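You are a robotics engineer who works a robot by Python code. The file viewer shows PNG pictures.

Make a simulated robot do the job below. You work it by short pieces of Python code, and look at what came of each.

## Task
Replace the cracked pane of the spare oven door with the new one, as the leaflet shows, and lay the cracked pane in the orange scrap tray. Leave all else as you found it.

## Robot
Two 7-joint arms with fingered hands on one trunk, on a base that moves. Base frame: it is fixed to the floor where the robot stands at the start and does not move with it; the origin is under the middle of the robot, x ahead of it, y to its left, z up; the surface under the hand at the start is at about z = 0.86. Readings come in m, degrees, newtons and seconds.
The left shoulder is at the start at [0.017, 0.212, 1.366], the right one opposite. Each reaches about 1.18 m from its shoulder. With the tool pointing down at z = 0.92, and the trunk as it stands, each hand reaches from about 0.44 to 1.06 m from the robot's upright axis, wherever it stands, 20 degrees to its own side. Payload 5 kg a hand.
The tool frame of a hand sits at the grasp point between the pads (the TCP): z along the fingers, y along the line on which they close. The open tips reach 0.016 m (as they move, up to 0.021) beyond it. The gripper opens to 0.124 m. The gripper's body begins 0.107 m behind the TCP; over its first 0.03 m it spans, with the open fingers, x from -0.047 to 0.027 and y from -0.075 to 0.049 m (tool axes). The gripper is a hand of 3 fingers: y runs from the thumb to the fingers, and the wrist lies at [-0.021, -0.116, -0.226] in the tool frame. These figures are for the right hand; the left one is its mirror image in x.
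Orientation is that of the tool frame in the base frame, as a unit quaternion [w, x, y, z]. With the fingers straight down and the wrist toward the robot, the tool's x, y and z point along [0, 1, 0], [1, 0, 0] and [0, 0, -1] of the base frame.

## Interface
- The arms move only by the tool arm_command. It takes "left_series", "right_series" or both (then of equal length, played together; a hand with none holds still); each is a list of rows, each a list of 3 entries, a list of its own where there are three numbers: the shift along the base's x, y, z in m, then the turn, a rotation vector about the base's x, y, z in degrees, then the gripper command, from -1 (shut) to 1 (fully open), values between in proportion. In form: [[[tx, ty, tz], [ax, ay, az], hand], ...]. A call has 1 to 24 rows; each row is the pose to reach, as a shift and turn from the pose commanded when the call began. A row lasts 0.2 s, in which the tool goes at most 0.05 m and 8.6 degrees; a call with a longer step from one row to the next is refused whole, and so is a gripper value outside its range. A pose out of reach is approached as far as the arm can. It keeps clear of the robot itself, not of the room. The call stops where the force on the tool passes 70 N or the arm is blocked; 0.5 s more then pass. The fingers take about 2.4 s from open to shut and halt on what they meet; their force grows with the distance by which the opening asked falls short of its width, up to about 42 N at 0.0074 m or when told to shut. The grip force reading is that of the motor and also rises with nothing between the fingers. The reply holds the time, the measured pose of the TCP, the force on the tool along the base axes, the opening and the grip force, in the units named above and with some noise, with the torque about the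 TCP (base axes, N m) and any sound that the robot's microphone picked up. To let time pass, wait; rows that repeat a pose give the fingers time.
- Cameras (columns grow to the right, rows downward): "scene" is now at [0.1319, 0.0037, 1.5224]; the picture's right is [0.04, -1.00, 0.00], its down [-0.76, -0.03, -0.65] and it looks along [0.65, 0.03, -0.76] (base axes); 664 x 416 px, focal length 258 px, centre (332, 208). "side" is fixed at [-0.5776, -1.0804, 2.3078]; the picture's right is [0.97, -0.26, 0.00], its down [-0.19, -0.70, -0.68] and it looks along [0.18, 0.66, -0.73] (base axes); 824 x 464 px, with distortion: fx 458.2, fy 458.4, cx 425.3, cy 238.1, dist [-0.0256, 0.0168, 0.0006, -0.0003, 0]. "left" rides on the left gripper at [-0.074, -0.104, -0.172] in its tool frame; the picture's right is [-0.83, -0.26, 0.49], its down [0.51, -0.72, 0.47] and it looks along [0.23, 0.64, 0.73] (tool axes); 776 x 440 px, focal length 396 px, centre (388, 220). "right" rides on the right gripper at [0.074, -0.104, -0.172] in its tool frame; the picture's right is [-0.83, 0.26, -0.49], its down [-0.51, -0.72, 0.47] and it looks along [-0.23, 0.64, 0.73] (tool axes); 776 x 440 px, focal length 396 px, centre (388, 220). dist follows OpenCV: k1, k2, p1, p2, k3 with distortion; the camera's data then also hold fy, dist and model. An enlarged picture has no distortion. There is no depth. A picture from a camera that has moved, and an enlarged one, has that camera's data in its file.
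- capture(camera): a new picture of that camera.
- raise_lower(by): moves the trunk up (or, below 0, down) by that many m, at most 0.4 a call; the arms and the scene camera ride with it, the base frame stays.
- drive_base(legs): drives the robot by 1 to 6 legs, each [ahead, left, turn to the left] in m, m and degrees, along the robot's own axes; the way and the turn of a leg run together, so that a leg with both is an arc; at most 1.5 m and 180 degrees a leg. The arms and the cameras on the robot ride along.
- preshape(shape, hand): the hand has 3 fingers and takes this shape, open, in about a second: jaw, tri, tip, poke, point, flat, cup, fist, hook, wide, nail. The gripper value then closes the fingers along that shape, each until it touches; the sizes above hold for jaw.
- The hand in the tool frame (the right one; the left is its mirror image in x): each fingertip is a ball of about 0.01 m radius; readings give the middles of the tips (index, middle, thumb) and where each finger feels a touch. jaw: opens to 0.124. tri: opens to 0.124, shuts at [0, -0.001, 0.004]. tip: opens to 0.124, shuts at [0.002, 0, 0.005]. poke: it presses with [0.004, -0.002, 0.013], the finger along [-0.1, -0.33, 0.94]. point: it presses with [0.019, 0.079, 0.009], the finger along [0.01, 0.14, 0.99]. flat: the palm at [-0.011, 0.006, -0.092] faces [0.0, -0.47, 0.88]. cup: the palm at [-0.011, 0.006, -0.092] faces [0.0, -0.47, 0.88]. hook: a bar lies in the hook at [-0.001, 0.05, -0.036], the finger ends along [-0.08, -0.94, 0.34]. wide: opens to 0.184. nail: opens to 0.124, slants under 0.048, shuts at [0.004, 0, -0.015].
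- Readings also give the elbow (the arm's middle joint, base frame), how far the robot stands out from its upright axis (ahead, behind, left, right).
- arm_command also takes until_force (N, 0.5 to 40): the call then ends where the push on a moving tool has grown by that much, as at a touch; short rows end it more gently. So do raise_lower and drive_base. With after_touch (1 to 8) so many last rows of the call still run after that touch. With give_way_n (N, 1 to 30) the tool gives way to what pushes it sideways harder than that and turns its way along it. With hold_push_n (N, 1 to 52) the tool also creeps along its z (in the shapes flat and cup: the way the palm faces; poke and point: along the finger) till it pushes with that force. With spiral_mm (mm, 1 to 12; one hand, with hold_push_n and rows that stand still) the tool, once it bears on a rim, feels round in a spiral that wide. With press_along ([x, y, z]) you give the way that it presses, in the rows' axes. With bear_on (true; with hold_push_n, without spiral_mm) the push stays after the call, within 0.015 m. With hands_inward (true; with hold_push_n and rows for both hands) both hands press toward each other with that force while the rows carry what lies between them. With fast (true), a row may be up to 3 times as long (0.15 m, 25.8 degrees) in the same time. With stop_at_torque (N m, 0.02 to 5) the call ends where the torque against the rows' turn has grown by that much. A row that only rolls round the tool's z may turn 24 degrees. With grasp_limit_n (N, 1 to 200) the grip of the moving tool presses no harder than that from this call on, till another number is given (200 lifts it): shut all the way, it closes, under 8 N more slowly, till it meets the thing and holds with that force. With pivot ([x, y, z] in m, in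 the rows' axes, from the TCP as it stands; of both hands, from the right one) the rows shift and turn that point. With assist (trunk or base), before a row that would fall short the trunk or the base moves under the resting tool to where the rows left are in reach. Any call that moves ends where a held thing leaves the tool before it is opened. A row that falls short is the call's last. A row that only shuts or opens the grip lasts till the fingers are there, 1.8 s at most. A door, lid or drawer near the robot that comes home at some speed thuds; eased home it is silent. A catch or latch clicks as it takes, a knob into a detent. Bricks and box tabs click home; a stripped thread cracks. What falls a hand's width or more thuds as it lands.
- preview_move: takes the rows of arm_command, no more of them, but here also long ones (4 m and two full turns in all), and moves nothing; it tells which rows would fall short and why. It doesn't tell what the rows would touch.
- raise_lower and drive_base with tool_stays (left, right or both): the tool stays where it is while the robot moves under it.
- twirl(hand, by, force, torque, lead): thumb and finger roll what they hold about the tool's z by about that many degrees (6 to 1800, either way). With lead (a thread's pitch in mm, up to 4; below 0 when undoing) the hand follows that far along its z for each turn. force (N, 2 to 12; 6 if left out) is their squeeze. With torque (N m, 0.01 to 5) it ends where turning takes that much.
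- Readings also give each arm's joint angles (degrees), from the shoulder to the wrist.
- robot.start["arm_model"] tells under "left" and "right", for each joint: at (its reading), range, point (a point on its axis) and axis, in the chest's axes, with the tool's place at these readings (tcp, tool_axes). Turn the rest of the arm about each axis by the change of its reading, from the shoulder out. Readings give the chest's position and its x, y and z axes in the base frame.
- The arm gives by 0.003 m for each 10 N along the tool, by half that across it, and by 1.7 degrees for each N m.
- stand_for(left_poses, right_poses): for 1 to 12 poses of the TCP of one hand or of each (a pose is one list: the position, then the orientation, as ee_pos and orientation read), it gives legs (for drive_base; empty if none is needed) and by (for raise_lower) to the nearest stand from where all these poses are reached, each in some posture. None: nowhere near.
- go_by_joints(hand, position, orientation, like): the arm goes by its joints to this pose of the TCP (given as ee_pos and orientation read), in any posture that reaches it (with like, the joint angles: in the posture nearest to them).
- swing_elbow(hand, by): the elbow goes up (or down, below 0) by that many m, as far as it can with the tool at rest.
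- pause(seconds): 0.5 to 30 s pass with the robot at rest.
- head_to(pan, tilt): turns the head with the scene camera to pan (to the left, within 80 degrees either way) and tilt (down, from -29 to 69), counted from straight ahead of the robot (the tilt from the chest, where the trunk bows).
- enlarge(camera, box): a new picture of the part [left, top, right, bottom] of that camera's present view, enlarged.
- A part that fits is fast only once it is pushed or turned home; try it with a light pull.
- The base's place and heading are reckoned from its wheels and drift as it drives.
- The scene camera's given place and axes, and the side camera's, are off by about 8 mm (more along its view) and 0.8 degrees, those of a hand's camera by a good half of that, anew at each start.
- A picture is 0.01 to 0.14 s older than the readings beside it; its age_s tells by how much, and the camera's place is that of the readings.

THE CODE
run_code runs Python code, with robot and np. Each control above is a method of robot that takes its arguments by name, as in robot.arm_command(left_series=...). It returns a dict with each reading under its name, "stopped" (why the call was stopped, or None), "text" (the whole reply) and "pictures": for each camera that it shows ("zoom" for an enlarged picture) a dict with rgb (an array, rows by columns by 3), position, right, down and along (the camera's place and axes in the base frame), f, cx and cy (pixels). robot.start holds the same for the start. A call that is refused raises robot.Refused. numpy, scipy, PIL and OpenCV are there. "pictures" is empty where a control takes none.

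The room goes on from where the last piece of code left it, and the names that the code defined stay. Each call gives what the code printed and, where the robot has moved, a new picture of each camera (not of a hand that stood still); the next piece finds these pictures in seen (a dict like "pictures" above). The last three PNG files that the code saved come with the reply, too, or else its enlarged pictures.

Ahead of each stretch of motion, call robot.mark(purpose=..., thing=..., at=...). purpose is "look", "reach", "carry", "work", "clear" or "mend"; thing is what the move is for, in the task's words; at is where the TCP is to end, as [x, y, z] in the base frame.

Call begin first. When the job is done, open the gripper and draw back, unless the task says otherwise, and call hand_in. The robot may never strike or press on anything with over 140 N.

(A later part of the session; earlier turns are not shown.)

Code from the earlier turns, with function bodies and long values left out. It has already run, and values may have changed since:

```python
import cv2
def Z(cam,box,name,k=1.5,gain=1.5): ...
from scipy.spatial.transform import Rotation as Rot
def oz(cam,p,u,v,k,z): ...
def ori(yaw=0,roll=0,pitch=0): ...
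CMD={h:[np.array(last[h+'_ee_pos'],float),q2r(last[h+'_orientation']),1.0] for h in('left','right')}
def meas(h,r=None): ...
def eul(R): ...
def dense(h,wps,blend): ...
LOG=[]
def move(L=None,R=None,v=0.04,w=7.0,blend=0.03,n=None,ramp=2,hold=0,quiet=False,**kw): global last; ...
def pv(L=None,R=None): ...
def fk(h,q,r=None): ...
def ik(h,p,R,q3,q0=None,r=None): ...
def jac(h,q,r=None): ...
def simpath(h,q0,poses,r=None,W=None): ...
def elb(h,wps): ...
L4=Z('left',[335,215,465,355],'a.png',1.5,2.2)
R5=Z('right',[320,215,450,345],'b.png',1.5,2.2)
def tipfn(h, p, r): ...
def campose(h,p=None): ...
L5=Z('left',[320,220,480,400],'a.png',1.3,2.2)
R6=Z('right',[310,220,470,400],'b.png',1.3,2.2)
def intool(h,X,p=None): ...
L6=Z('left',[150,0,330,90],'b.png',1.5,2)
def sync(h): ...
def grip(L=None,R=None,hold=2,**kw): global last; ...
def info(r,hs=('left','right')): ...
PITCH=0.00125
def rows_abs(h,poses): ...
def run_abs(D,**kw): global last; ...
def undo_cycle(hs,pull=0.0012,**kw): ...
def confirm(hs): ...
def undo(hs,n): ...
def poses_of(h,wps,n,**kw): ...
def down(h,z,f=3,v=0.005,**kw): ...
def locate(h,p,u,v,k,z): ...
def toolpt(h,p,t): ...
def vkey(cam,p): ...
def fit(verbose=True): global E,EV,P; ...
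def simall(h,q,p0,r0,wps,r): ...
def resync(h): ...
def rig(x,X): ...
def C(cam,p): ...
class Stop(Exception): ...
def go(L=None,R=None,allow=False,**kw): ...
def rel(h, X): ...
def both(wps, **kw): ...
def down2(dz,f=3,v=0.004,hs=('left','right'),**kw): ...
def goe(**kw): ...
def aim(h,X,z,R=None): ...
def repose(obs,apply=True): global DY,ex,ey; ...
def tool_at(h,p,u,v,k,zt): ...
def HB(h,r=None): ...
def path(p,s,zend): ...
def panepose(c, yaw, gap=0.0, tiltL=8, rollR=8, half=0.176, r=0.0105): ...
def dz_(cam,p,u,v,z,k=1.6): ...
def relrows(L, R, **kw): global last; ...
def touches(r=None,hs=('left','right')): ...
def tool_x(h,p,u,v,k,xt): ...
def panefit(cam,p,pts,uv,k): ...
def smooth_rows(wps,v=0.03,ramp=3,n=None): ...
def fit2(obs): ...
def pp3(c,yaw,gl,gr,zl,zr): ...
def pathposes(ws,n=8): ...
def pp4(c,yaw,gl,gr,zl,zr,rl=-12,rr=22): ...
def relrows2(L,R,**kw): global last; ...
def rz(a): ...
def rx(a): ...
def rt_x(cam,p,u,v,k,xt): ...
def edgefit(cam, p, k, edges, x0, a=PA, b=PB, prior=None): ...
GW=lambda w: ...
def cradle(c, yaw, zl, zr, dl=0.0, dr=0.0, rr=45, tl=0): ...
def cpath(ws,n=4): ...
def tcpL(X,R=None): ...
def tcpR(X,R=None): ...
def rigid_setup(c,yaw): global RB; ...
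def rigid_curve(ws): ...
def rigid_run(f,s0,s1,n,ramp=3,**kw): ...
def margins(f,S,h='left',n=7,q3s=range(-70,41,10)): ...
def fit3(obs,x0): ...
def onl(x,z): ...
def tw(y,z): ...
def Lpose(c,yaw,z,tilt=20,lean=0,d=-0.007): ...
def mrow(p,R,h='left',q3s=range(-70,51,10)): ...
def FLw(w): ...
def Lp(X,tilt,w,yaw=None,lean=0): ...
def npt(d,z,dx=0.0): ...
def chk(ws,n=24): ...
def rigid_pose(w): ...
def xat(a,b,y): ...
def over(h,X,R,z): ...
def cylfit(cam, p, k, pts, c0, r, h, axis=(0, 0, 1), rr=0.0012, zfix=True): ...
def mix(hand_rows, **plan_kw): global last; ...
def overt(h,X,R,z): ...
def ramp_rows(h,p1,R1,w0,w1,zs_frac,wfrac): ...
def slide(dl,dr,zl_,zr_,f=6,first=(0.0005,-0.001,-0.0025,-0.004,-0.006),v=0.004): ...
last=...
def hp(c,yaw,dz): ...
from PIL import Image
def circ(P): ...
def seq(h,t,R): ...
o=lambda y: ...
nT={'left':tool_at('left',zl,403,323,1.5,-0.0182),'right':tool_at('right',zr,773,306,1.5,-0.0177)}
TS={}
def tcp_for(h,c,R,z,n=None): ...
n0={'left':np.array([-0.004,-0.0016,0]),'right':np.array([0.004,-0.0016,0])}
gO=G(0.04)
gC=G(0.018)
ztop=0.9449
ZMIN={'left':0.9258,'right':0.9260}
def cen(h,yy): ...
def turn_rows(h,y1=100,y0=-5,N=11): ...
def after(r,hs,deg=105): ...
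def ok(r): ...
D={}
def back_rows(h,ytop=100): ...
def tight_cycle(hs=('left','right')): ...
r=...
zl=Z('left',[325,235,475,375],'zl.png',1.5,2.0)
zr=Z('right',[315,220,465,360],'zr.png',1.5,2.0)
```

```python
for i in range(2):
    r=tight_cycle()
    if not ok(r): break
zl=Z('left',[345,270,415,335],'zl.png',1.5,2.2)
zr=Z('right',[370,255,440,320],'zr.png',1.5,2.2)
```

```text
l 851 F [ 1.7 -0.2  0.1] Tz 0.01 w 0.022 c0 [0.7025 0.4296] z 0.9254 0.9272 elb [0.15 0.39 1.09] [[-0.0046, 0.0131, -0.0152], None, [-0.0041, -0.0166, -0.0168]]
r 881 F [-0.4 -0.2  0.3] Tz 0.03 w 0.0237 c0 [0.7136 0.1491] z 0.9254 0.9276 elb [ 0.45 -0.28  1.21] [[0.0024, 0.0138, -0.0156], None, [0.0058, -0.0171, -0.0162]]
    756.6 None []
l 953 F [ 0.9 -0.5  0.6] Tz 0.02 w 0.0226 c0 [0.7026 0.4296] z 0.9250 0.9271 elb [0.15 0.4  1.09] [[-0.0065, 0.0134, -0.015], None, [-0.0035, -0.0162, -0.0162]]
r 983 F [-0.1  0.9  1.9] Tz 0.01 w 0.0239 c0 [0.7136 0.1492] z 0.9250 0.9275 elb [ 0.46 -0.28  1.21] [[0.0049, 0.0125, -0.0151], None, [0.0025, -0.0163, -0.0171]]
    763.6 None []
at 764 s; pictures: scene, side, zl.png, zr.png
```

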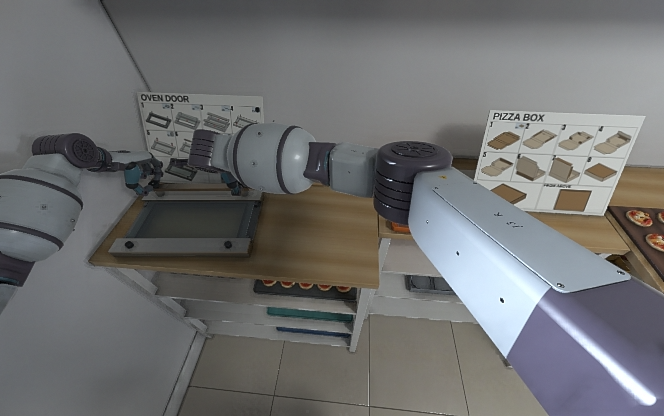

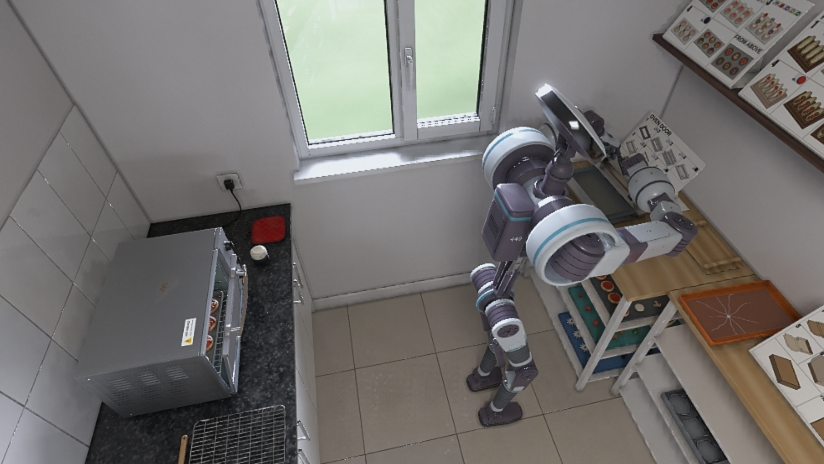

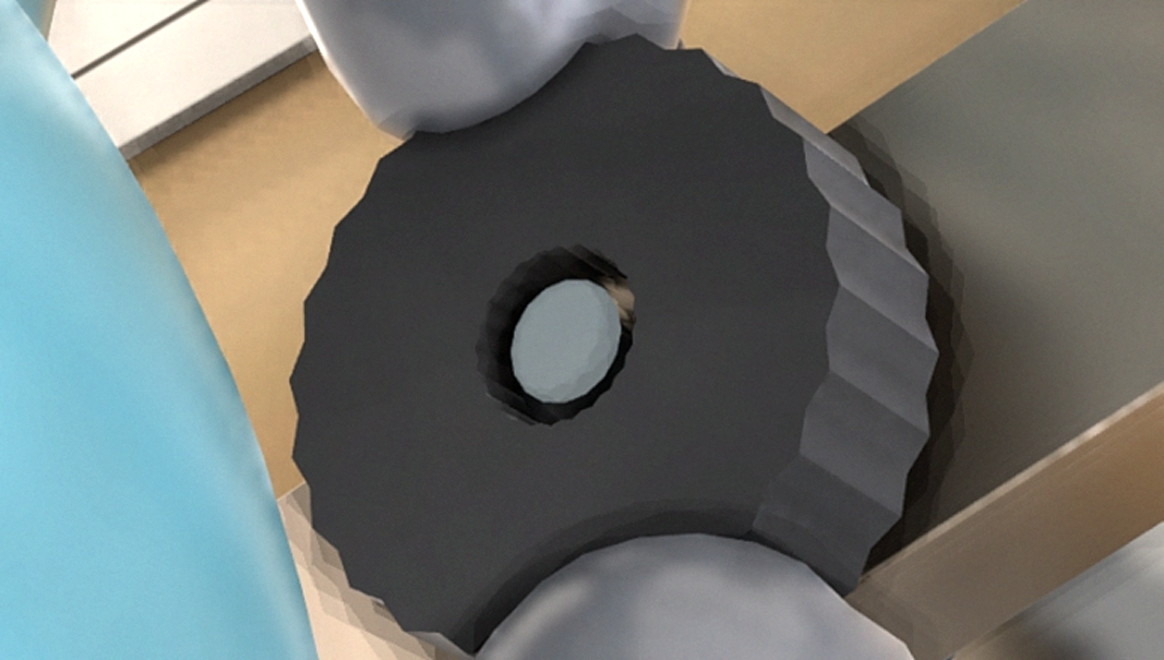

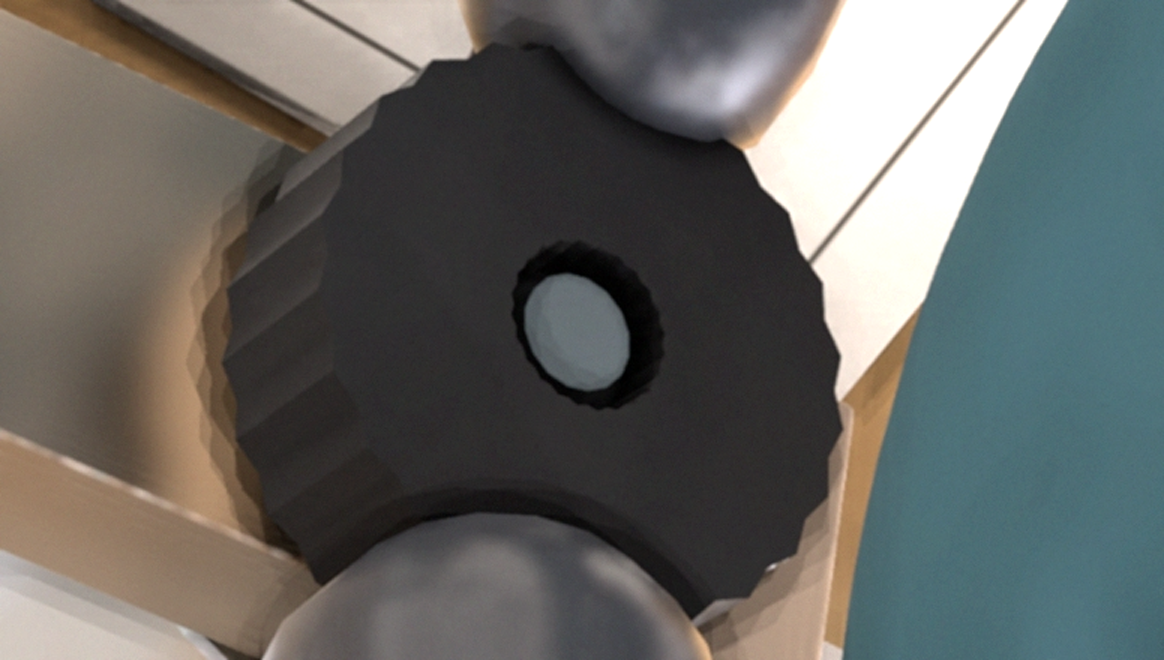

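```python
print(last['stands out'])
def seat_cycle(hs=('left','right'),y1=100,y0=4,N=14,tq=0.22,lim=13):
    r=run_abs({h:back_rows(h,y1) for h in hs},grasp_limit_n=lim)
    print('closed',[(h[0],r[h+'_force'],r[h+'_wrist_torque'][2],r[h+'_grip_width']) for h in hs],r['stopped'])
    if r['stopped']: return r
    D={h:turn_rows(h,y1,y0,N) for h in hs}
    r=run_abs(D,stop_at_torque=tq); after(r,hs,y1-eul(meas(hs[0])[1])[0]); print([eul(meas(h)[1]) for h in hs]); return r
r=seat_cycle()
if ok(r): r=seat_cycle()
zl=Z('left',[345,270,415,335],'zl.png',1.5,2.2)
zr=Z('right',[370,255,440,320],'zr.png',1.5,2.2)
```

```text
[0.788, 0.26, 0.712, 0.287]
closed [('l', [0.7, -2.5, 0.3], 0.05, 0.024), ('r', [0.0, -0.4, 1.7], 0.02, 0.0224)] None
l 1049.03 F [-0.2 -2.8  0.7] Tz 0.05 w 0.0228 c0 [0.7026 0.4293] z 0.9247 0.9267 elb [0.15 0.4  1.09] [[-0.0054, 0.0134, -0.0145], None, [-0.002, -0.0158, -0.0172]]
r 1079.03 F [-0.8  0.3  1.6] Tz 0.01 w 0.0218 c0 [0.7136 0.1492] z 0.9247 0.9275 elb [ 0.45 -0.3   1.2 ] [[0.0044, 0.0127, -0.0139], None, [0.0031, -0.0146, -0.0165]]
    771.4 None []
[array([ 3.97,  0.49, -0.02]), array([3.81, 0.25, 0.07])]
closed [('l', [0.5, -3.9, 1.4], -0.02, 0.0254), ('r', [-0.1, 0.9, -0.1], 0.09, 0.0248)] None
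l 1144.9 F [-2.2 -2.1 -0.2] Tz 0.13 w 0.0241 c0 [0.7024 0.4292] z 0.9244 0.9277 elb [0.15 0.4  1.1 ] [[-0.0051, 0.0131, -0.015], None, [-0.0034, -0.0145, -0.0173]]
r 1174.9 F [-0.6  0.4  2.1] Tz 0.07 w 0.0231 c0 [0.7135 0.1492] z 0.9244 0.9275 elb [ 0.46 -0.3   1.22] [[0.0021, 0.0143, -0.0123], None, [0.0047, -0.0165, -0.0161]]
    779.4 None []
[array([ 4.13,  0.32, -0.01]), array([ 4.3 ,  0.08, -0.08])]
at 779 s; pictures: scene, right, left, side, zl.png, zr.png
```

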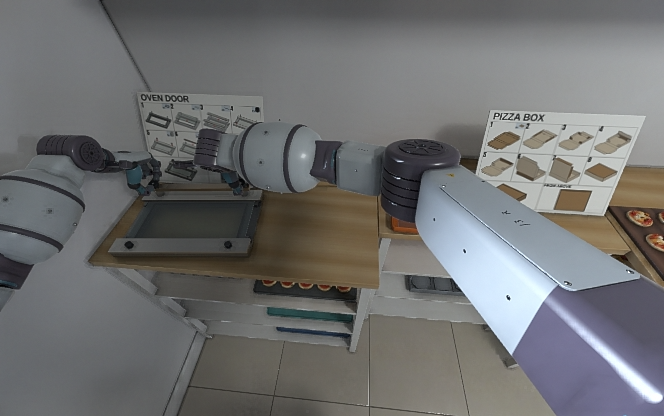

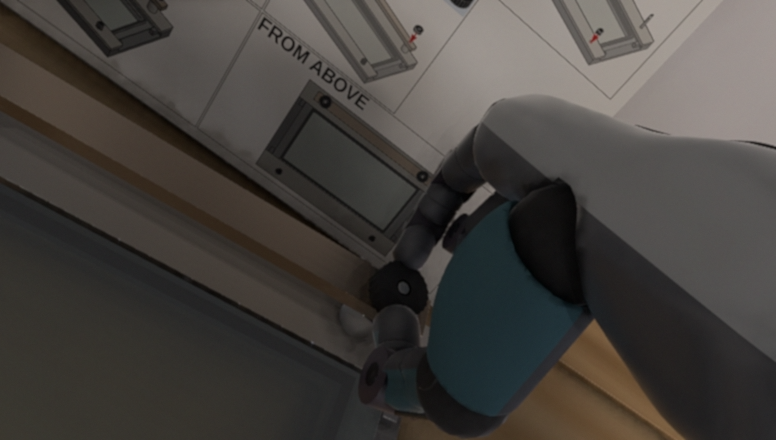

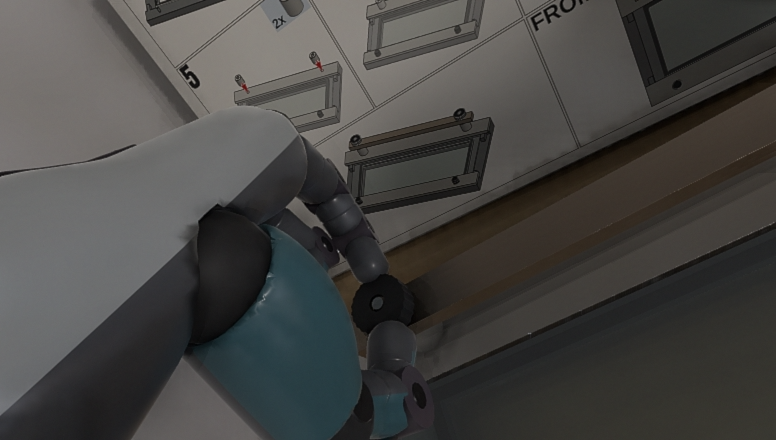

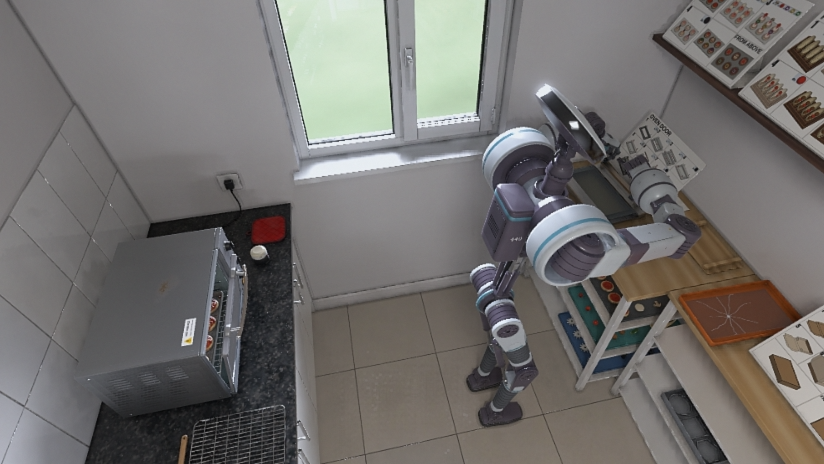

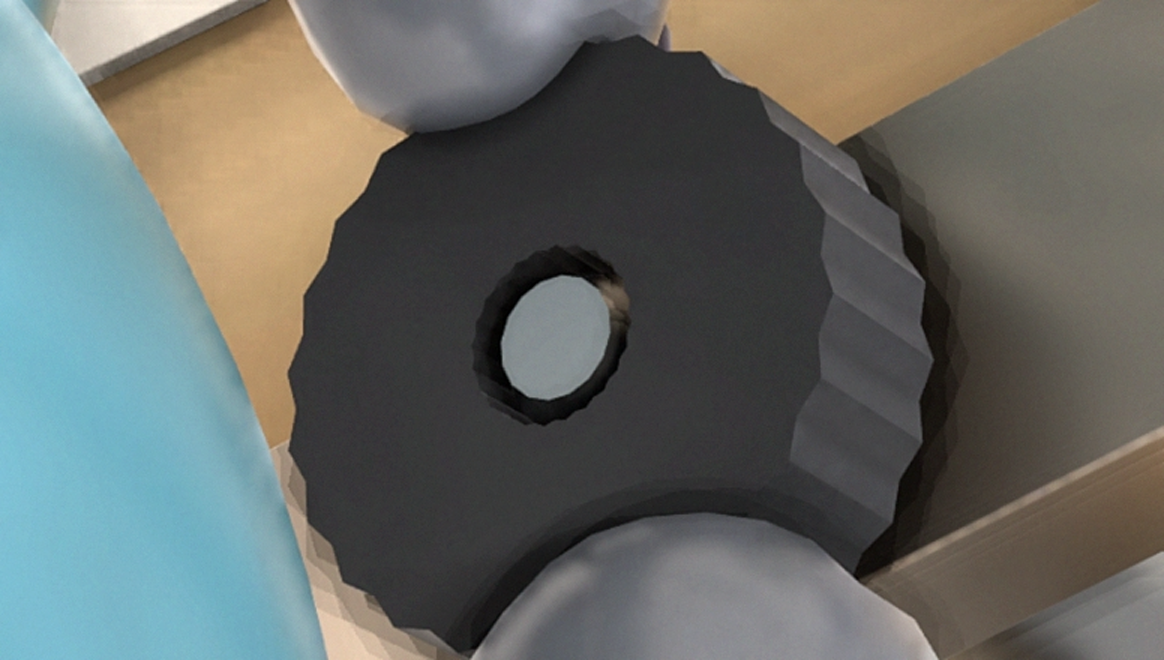

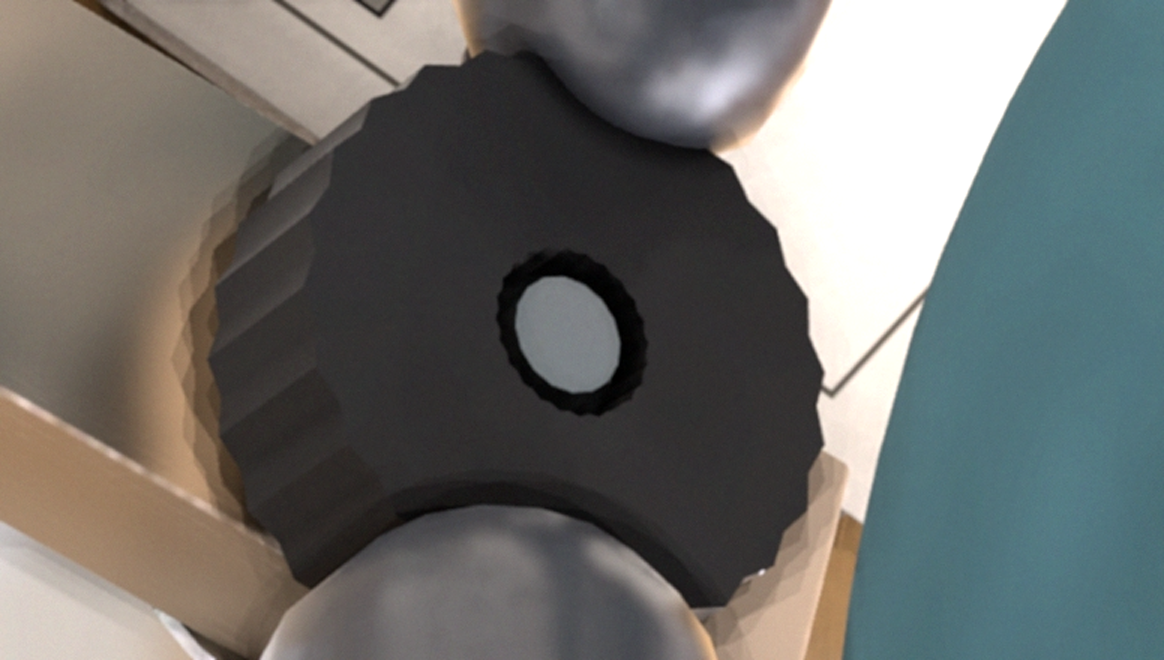

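```python
ZMIN={'left':0.9248,'right':0.9248}
TS['left']['c1']=TS['left']['c1']+[0,-0.0005]
hs=('left','right')
r=run_abs({h:back_rows(h,55) for h in hs},grasp_limit_n=17)
print('closed',[(h[0],r[h+'_force'],r[h+'_wrist_torque'][2],r[h+'_grip_width'],r[h+'_gripper_force'],r[h+'_ee_pos']) for h in hs],r['stopped'])
def snug(hs,y1,y0,step=3.5,tq=0.25):
    D={}
    for h in hs:
        z=CMD[h][0][2]; ya=y1[h] if isinstance(y1,dict) else y1
        n=int(np.ceil(max((y1.values() if isinstance(y1,dict) else [y1]))-y0)/step)
        D[h]=[(tcp_for(h,cen(h,yy),ori(yy),z,n0[h]),ori(yy),gC) for yy in np.linspace(ya,y0,n+1)[1:]]
        D[h]+=[D[h][-1]]*2
    r=run_abs(D,stop_at_torque=tq); info(r,hs); return r
r=snug(hs,55,4)
zl=Z('left',[345,270,415,335],'zl.png',1.5,2.2)
zr=Z('right',[370,255,440,320],'zr.png',1.5,2.2)
```

```text
closed [('l', [-2.1, 0.3, 1.8], -0.04, 0.0239, 14.2, [0.699, 0.4339, 0.9254]), ('r', [1.8, -0.3, 2.9], 0.0, 0.0223, 16.8, [0.7182, 0.1494, 0.9274])] None
  left [0.7023 0.4338 0.9249] [ 4.08 -0.05 -0.62] F [-3.13, -0.53, 0.31] T [0.01, -0.04, 0.23] w 0.0221 gf 17.7 idx [-0.005   0.0193 -0.0145] th [-0.0026 -0.0239 -0.0165] elb [0.14 0.4  1.1 ]
  right [0.7143 0.1447 0.9265] [4.07 0.11 0.04] F [1.22, 1.24, 2.62] T [0.03, -0.03, 0.23] w 0.0212 gf 17.5 idx [ 0.0047  0.0191 -0.015 ] th [ 0.0031 -0.0237 -0.0162] elb [ 0.46 -0.3   1.21]
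   > left_touch: [[-0.0051, 0.0131, -0.0149], -, [-0.0021, -0.0158, -0.0167]]
   > right_touch: [[0.0042, 0.0134, -0.0145], -, [0.0048, -0.0158, -0.0158]]
at 790 s; pictures: scene, side, zl.png, zr.png
```

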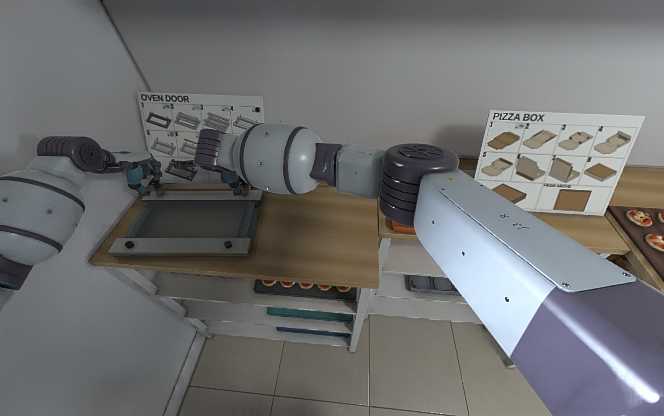

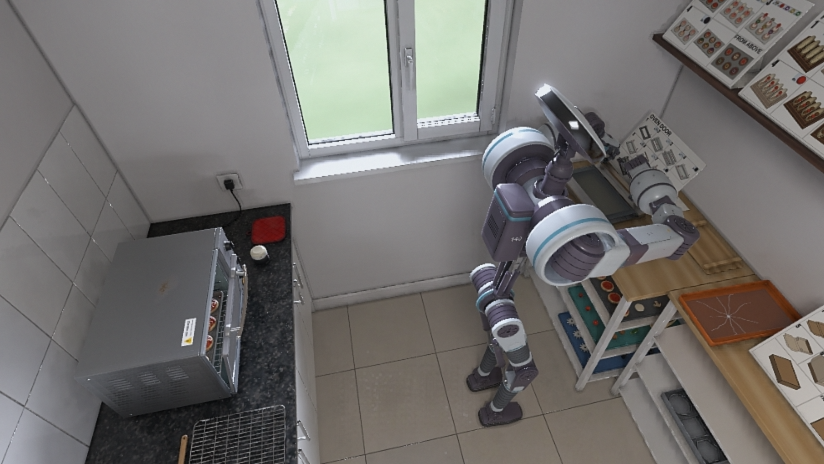

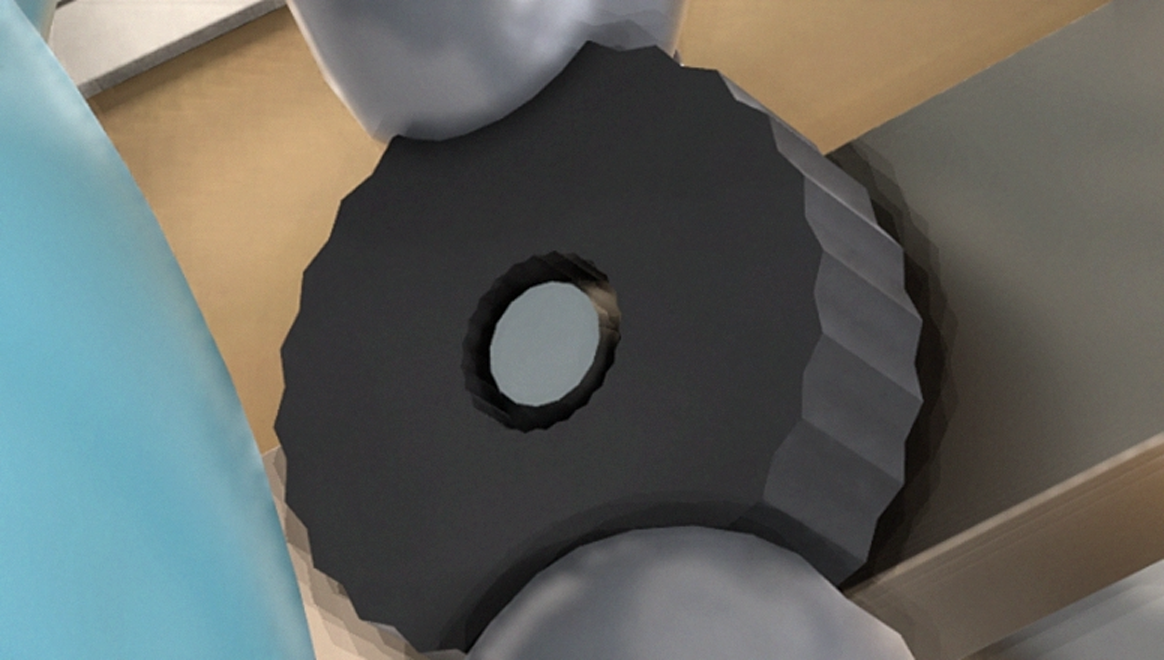

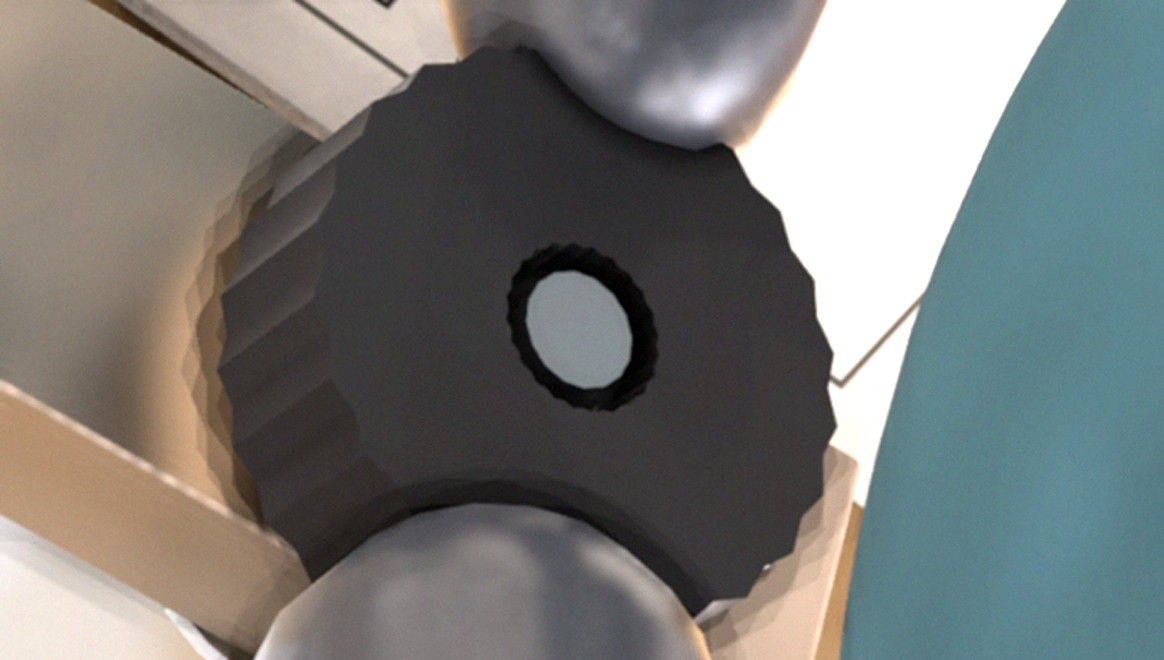

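```python
def crop(p,c,hw=14,k=14,gain=3):
    a=np.asarray(p['rgb']).astype(np.float32); u,v=c
    b=a[v-hw:v+hw,u-hw:u+hw]; b=np.clip(b*gain,0,255).astype(np.uint8); return cv2.resize(b,None,fx=k,fy=k,interpolation=cv2.INTER_CUBIC)
rowsimg=[]
for h in ('left','right'):
    ims=[]
    for i,z in ((2,0.9424),(3,0.9424),(4,0.9424),(5,0.9424)):
        q=LOG[i]['pictures']
        if h not in q: continue
        p=q[h]; X=np.array({'left':[0.7205,0.4205,z],'right':[0.7095,0.1455,z]}[h])
        d=X-np.array(p['position']); zz=d@np.array(p['along']); c=(int(p['cx']+p['f']*(d@np.array(p['right']))/zz),int(p['cy']+p['f']*(d@np.array(p['down']))/zz))
        print(h,i,c); ims.append(crop(p,c,hw=22,k=8))
    p=robot.capture(camera=h)['pictures'][h]
    ims=ims[-3:]+[crop(p,{'left':(377,303),'right':(405,287)}[h],hw=22,k=8)]
    while len(ims)<4: ims.insert(0,np.zeros_like(ims[0]))
    rowsimg.append(np.hstack(ims))
Image.fromarray(np.vstack(rowsimg)).save('cmp.png')
```

```text
at 790 s; pictures: cmp.png
```

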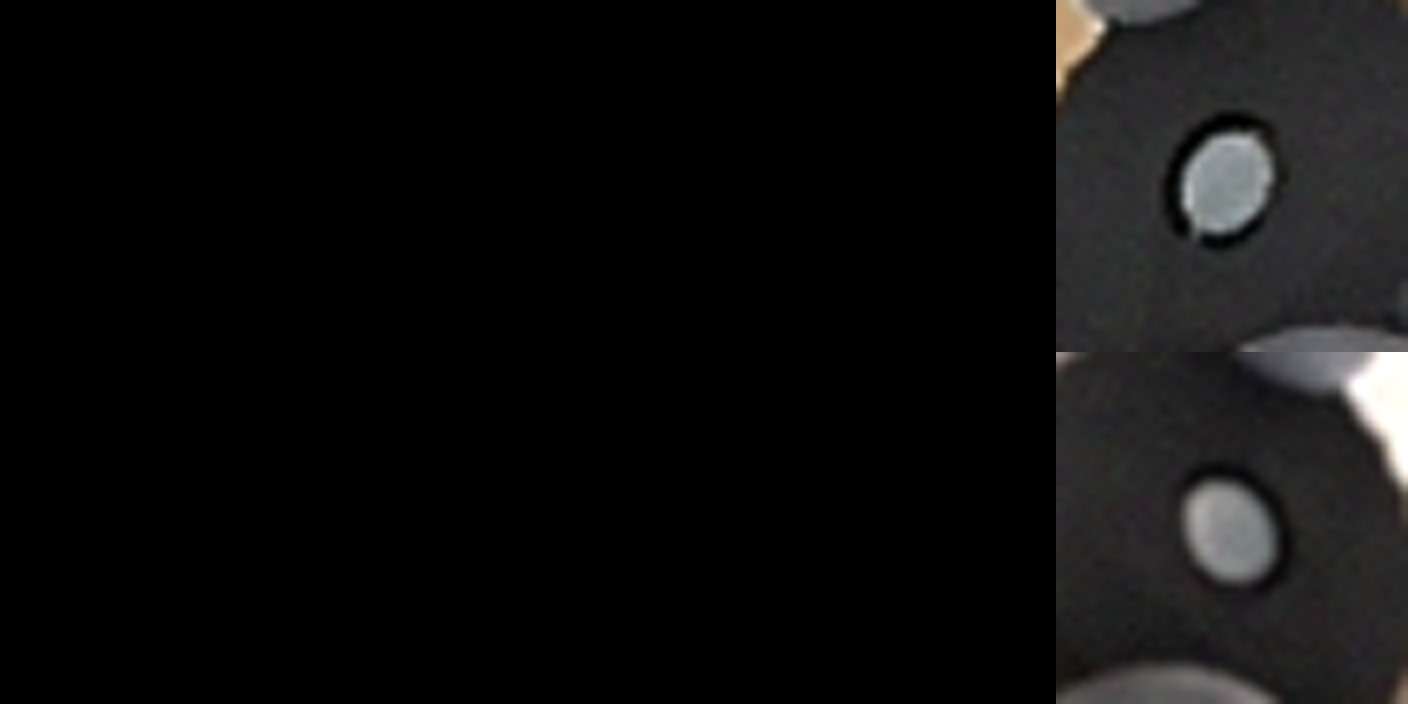

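```python
import os,time
fs=sorted([(os.path.getmtime(f),f) for f in os.listdir('.') if f.endswith('.png')])
for t,f in fs: print(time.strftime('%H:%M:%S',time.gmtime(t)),f)
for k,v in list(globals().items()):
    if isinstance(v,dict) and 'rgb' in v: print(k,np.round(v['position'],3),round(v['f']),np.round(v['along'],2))
```

```text
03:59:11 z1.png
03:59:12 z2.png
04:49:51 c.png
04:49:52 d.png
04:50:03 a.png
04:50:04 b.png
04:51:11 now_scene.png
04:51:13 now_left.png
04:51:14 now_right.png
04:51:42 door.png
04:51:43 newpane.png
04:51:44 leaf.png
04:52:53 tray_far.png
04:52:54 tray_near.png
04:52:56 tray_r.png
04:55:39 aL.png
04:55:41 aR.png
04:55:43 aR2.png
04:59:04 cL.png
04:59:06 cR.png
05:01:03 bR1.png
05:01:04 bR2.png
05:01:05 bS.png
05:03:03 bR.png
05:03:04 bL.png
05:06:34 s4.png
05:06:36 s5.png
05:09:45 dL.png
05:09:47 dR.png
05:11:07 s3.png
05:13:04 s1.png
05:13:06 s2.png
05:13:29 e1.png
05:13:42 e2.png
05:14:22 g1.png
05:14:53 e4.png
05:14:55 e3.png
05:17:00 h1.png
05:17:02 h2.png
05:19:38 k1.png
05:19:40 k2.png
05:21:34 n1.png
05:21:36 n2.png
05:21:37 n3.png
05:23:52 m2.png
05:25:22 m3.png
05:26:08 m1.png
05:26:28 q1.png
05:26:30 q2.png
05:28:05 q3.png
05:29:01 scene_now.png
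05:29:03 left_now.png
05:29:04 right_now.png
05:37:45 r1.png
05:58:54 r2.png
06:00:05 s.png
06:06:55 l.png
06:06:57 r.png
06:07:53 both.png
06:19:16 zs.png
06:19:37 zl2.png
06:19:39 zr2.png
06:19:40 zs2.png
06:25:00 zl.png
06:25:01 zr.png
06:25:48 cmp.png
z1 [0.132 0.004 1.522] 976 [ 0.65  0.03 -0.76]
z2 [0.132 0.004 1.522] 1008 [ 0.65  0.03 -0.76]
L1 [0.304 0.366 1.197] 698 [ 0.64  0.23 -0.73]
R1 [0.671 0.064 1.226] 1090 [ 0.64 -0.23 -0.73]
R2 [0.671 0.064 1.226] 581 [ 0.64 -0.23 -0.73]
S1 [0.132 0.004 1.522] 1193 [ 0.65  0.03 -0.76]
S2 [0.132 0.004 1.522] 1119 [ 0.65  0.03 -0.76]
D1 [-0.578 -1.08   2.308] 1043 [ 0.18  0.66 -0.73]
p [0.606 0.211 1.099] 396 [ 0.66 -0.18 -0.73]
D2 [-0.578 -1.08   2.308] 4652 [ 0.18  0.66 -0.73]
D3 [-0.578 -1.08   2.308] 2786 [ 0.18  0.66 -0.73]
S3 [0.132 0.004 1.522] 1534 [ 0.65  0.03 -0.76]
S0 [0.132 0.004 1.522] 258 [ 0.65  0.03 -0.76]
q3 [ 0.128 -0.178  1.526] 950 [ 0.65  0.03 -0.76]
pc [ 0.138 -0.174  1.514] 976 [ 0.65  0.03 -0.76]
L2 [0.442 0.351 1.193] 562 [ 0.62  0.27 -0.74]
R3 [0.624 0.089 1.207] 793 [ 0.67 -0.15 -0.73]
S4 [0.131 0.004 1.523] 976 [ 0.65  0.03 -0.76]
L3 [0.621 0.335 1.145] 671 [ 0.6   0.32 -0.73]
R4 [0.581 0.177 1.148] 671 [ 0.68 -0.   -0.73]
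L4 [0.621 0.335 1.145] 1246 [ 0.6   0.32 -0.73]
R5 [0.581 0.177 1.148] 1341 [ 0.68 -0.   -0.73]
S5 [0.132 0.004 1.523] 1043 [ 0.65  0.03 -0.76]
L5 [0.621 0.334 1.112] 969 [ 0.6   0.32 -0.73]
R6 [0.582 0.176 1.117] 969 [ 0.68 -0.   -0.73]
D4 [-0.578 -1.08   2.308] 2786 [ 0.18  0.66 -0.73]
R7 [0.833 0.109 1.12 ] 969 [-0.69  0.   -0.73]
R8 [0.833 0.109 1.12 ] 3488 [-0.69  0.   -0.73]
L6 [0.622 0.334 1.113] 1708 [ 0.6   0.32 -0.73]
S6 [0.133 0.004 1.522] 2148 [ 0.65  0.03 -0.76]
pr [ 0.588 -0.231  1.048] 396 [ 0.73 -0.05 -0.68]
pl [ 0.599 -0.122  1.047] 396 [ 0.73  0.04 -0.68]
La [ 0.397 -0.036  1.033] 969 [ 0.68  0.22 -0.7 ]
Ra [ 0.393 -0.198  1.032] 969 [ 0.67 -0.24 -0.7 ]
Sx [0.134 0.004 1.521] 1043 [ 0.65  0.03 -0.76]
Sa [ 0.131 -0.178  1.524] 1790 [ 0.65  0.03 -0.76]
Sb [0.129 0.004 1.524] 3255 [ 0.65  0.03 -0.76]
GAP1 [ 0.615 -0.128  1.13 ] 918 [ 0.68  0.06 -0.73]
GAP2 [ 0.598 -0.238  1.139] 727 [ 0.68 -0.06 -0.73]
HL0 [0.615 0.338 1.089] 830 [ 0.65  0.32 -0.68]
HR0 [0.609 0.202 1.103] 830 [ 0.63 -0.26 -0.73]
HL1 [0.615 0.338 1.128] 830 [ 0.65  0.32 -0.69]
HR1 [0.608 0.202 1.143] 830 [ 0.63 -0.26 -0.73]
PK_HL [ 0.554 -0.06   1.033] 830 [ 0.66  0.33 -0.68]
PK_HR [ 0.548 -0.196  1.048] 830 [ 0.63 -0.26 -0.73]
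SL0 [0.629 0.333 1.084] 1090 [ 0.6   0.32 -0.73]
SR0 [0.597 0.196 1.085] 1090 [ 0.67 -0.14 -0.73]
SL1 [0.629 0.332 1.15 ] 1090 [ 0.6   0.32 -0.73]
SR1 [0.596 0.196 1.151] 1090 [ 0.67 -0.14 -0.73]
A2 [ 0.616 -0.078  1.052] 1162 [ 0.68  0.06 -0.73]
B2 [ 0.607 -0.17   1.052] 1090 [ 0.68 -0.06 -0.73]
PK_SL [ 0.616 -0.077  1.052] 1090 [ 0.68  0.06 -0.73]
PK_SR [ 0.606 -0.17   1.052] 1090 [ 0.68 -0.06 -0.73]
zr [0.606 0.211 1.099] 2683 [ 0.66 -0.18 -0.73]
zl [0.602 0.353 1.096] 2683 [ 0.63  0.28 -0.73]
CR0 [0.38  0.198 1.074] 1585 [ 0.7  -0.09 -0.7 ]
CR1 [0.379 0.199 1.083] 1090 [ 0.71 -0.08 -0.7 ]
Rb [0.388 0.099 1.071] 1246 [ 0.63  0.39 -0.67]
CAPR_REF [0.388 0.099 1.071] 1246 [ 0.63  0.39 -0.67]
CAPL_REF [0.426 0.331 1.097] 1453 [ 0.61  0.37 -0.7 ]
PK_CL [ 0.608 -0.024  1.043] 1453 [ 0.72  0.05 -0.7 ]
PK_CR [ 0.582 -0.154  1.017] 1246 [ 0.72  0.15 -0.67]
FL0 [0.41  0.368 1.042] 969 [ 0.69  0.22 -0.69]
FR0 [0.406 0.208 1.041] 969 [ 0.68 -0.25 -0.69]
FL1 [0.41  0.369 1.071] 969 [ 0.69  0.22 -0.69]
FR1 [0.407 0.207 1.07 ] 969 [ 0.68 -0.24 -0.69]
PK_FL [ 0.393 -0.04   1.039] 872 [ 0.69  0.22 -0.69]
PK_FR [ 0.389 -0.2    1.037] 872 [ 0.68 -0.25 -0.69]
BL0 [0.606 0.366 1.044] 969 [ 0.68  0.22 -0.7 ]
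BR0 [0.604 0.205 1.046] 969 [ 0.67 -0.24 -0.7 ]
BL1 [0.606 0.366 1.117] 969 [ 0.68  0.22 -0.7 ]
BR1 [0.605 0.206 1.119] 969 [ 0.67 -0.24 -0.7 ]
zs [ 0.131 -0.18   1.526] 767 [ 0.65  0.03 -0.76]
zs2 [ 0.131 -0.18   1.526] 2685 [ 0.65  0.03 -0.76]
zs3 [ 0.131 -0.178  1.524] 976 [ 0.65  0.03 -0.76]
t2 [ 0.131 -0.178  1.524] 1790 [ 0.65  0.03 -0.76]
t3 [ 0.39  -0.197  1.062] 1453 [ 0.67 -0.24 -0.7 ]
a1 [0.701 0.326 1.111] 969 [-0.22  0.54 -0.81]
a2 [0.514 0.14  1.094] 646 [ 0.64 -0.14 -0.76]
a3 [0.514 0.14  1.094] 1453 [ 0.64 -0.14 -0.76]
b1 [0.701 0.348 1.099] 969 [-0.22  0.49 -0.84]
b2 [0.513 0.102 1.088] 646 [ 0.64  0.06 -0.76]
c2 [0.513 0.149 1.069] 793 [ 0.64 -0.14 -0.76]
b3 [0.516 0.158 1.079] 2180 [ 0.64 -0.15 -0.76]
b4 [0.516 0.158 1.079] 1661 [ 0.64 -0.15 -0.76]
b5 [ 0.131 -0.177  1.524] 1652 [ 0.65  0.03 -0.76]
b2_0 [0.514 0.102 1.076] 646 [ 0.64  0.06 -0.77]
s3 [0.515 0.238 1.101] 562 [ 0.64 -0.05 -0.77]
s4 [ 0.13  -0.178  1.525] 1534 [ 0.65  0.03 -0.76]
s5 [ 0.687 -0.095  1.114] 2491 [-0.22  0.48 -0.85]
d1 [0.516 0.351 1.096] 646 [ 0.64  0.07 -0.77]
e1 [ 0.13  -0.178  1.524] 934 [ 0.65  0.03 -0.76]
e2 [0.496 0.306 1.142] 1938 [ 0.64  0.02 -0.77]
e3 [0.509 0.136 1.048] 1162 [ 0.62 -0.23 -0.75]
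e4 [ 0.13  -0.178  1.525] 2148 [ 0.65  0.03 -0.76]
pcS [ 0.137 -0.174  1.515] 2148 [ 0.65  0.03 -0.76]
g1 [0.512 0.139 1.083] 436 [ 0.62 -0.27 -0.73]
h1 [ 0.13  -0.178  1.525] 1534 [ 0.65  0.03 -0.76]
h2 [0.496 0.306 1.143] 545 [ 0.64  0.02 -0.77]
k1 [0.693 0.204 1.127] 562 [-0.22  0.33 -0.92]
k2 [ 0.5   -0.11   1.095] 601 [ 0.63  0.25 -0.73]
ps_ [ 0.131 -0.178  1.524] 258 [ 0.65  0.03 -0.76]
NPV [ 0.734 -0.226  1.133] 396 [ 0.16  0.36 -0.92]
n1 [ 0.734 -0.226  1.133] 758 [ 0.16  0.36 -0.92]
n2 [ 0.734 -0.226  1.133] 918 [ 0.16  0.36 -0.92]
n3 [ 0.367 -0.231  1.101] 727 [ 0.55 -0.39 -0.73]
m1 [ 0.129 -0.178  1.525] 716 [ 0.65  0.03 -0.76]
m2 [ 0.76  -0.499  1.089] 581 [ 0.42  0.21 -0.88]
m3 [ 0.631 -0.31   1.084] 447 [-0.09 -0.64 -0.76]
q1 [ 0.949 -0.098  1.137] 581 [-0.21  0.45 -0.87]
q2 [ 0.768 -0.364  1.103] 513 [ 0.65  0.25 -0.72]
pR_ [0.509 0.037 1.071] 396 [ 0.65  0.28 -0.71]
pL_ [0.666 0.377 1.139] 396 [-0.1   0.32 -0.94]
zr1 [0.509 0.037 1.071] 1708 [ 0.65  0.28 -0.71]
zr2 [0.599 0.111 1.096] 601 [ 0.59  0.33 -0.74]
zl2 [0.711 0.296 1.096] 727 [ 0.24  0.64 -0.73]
at 790 s; pictures: none, as the robot has not moved
```

```python
def proj(p,X):
    d=np.array(X)-np.array(p['position']); z=d@np.array(p['along']); return np.array([p['cx']+p['f']*(d@np.array(p['right']))/z,p['cy']+p['f']*(d@np.array(p['down']))/z]),z
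ims=[]
for nm,p,X in (('L5',L5,[0.7205,0.4205,0.9424]),('L6',L6,[0.7205,0.4205,0.9424]),('zl',zl,[0.7031,0.431,0.9424]),('R5',R5,[0.7095,0.1455,0.9424]),('R6',R6,[0.7095,0.1455,0.9424]),('zr',zr,[0.714,0.1485,0.9424])):
    c,z=proj(p,X); s=p['f']/z/1000  # px per mm
    k=22/s; M=np.array([[k,0,220-k*c[0]],[0,k,220-k*c[1]]])
    a=np.asarray(p['rgb']).astype(np.float32); b=cv2.warpAffine(a,M,(440,440),flags=cv2.INTER_CUBIC)
    g=np.median(b); ims.append(np.clip(b*70/g,0,255).astype(np.uint8)); print(nm,c,s)
Image.fromarray(np.vstack([np.hstack(ims[:3]),np.hstack(ims[3:])])).save('cmp.png')
```

```text
L5 [339.898  170.2519] 4.579034648548808
code286:8: RuntimeWarning: invalid value encountered in divide
  g=np.median(b); ims.append(np.clip(b*70/g,0,255).astype(np.uint8)); print(nm,c,s)
code286:8: RuntimeWarning: invalid value encountered in cast
  g=np.median(b); ims.append(np.clip(b*70/g,0,255).astype(np.uint8)); print(nm,c,s)
L6 [ 993.9818 1252.2015] 8.07554608369338
zl [298.3824 111.1109] 13.637296213236944
R5 [331.8746 322.4696] 5.635336623448977
R6 [398.2788 178.8328] 4.519464770709129
zr [388.5061 228.0927] 13.610661317716175
at 790 s; pictures: cmp.png
```

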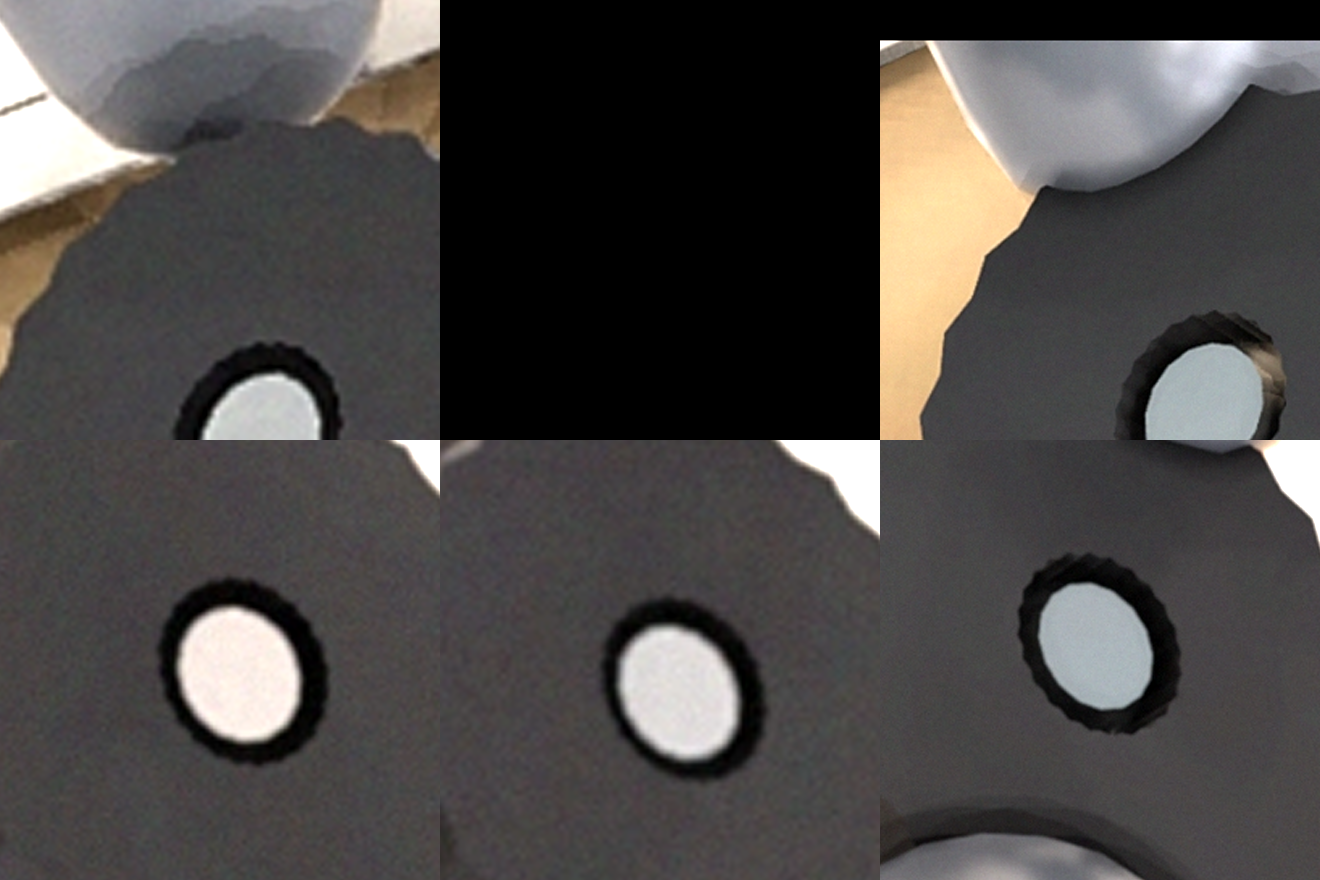

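```python
from scipy import ndimage as ndi
def depth(p,X,show=None):
    c,z=proj(p,X); s=p['f']/z/1000; k=22/s
    a=np.asarray(p['rgb']).astype(np.float32).mean(2)
    for it in range(3):
        M=np.array([[k,0,300-k*c[0]],[0,k,300-k*c[1]]]); b=cv2.GaussianBlur(cv2.warpAffine(a,M,(600,600),flags=cv2.INTER_CUBIC),(0,0),1.5)
        if it==0:
            g=np.median(b[b>0]); lab,n=ndi.label(b>1.8*g); best=None
            for i in range(1,n+1):
                m=lab==i; A=m.sum()
                if 7000<A<20000:
                    yy,xx=ndi.center_of_mass(m); d=np.hypot(xx-300,yy-300)
                    if best is None or d<best[0]: best=(d,xx,yy)
            c=c+(np.array(best[1:])-300)/k
    g=np.median(b[150:450,150:450]); st=np.median(b[280:320,280:320])
    th=np.linspace(0,2*np.pi,90,endpoint=False); rr=np.arange(30,125,0.5); Pin=[];Pout=[]
    for t in th:
        v=ndi.map_coordinates(b,[300+rr*np.sin(t),300+rr*np.cos(t)],order=1)
        i=np.argmax(v<st*0.55); j=i+np.argmin(v[i:i+70]); lo=v[j]; top=np.median(v[-20:])
        if lo>top*0.72 or i==0: continue
        jj=len(v)-1-np.argmax(v[::-1]<(lo+top)/2)
        Pin.append([300+rr[i]*np.cos(t),300+rr[i]*np.sin(t)]); Pout.append([300+rr[jj]*np.cos(t),300+rr[jj]*np.sin(t)])
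    def fit(P):
        P=np.array(P,np.float32)
        for _ in range(3):
            e=cv2.fitEllipse(P); R_=Rot.from_euler('z',-e[2],degrees=True).as_matrix()[:2,:2]; q=(P-e[0])@R_.T; r_=np.abs(np.hypot(q[:,0]/e[1][0]*2,q[:,1]/e[1][1]*2)-1); P=P[r_<=np.percentile(r_,88)]
        return e
    ei,eo=fit(Pin),fit(Pout); off=np.array(ei[0])-eo[0]
    v=(proj(p,np.array(X)-[0,0,0.001])[0]-proj(p,X)[0])*k
    return round(float(off@v/(v@v)),3),off.round(1),v.round(1),len(Pin)
for nm,p,X in (('L4',L4,[0.7185,0.4145,0.9424]),('L5',L5,[0.7185,0.4145,0.9424]),('zl',zl,[0.700,0.425,0.9424]),('R5',R5,[0.7095,0.1455,0.9424]),('R6',R6,[0.7095,0.1455,0.9424]),('zr',zr,[0.714,0.1485,0.9424])):
    try: print(nm,depth(p,X))
    except Exception as e: print(nm,'fail',e)
```

```text
L4 (0.413, array([4.2, 2.4]), array([9.6, 6.8]), 90)
L5 (0.442, array([4.8, 3.3]), array([10.7,  7.6]), 90)
zl (0.177, array([1.5, 2. ]), array([11.2,  7.8]), 83)
R5 (0.436, array([-4.5,  2.7]), array([-10. ,   6.6]), 90)
R6 (0.412, array([-4.7,  2.7]), array([-11. ,   7.3]), 90)
zr (0.288, array([-3.3,  2.2]), array([-11.5,   7.6]), 90)
at 790 s; pictures: none, as the robot has not moved
```

```python
pL,RL_,_=CMD['left']; pR,RR_,_=CMD['right']
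WL=[(pL+[0,0,0.04],RL_,gO),(np.array([0.67,0.405,1.01]),ori(6),gO),(np.array([0.62,0.36,1.06]),ori(8),1.0)]
WR=[(pR+[0,0,0.04],RR_,gO),(np.array([0.68,0.07,1.01]),ori(4),gO),(np.array([0.60,-0.10,1.06]),ori(4),1.0)]
pv(WL,WR)
robot.mark(purpose='clear',thing='knurled nuts',at=[0.60,-0.10,1.06])
r=grip(L=gO,R=gO,hold=0); info(r)
if all(r[h+'_grip_width']>0.036 for h in TS):
    r=go(L=WL,R=WR,v=[0.018,0.032,0.04],blend=0.02)
    print(r['stands out'])
zs=Z('scene',[90,130,290,270],'zs.png',1.5,1.3)
```

```text
every row is in reach
left fingertips at the last pose, as now bent (base frame): [[0.639, 0.358, 1.076], [0.614, 0.372, 1.132], [0.596, 0.354, 1.078]]
right fingertips at the last pose, as now bent (base frame): [[0.618, -0.093, 1.077], [0.598, -0.111, 1.133], [0.576, -0.098, 1.078]]
  left [0.7037 0.4353 0.9259] [ 3.75 -0.08 -0.36] F [-1.29, -0.48, 0.2] T [0.01, 0.02, 0.02] w 0.0394 gf 0.0 idx [-0.0044  0.0303 -0.0151] th [-0.0024 -0.0312 -0.0159] elb [0.14 0.4  1.1 ]
  right [0.7146 0.145  0.9255] [3.74 0.07 0.09] F [0.7, 0.3, 0.85] T [0.01, 0.0, -0.02] w 0.0406 gf 0.0 idx [ 0.004   0.0299 -0.015 ] th [ 0.0021 -0.0318 -0.0169] elb [ 0.46 -0.29  1.21]
  left [0.6199 0.3604 1.0588] [ 7.91  0.02 -0.36] F [0.2, 0.0, 0.2] T [-0.03, -0.03, 0.01] w 0.1142 gf 0.0 idx [0.0001 0.0664 0.0047] th [-0.0001 -0.0686  0.003 ] elb [0.09 0.45 1.14]
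  right [ 0.5989 -0.1     1.0603] [3.75 0.1  0.13] F [-0.4, 0.2, 0.1] T [0.01, -0.02, 0.02] w 0.1125 gf 0.1 idx [0.0005 0.0674 0.0031] th [ 0.0003 -0.0697  0.003 ] elb [ 0.45 -0.57  1.26]
[0.698, 0.26, 0.716, 0.459]
at 796 s; pictures: scene, right, left, side, zs.png
```

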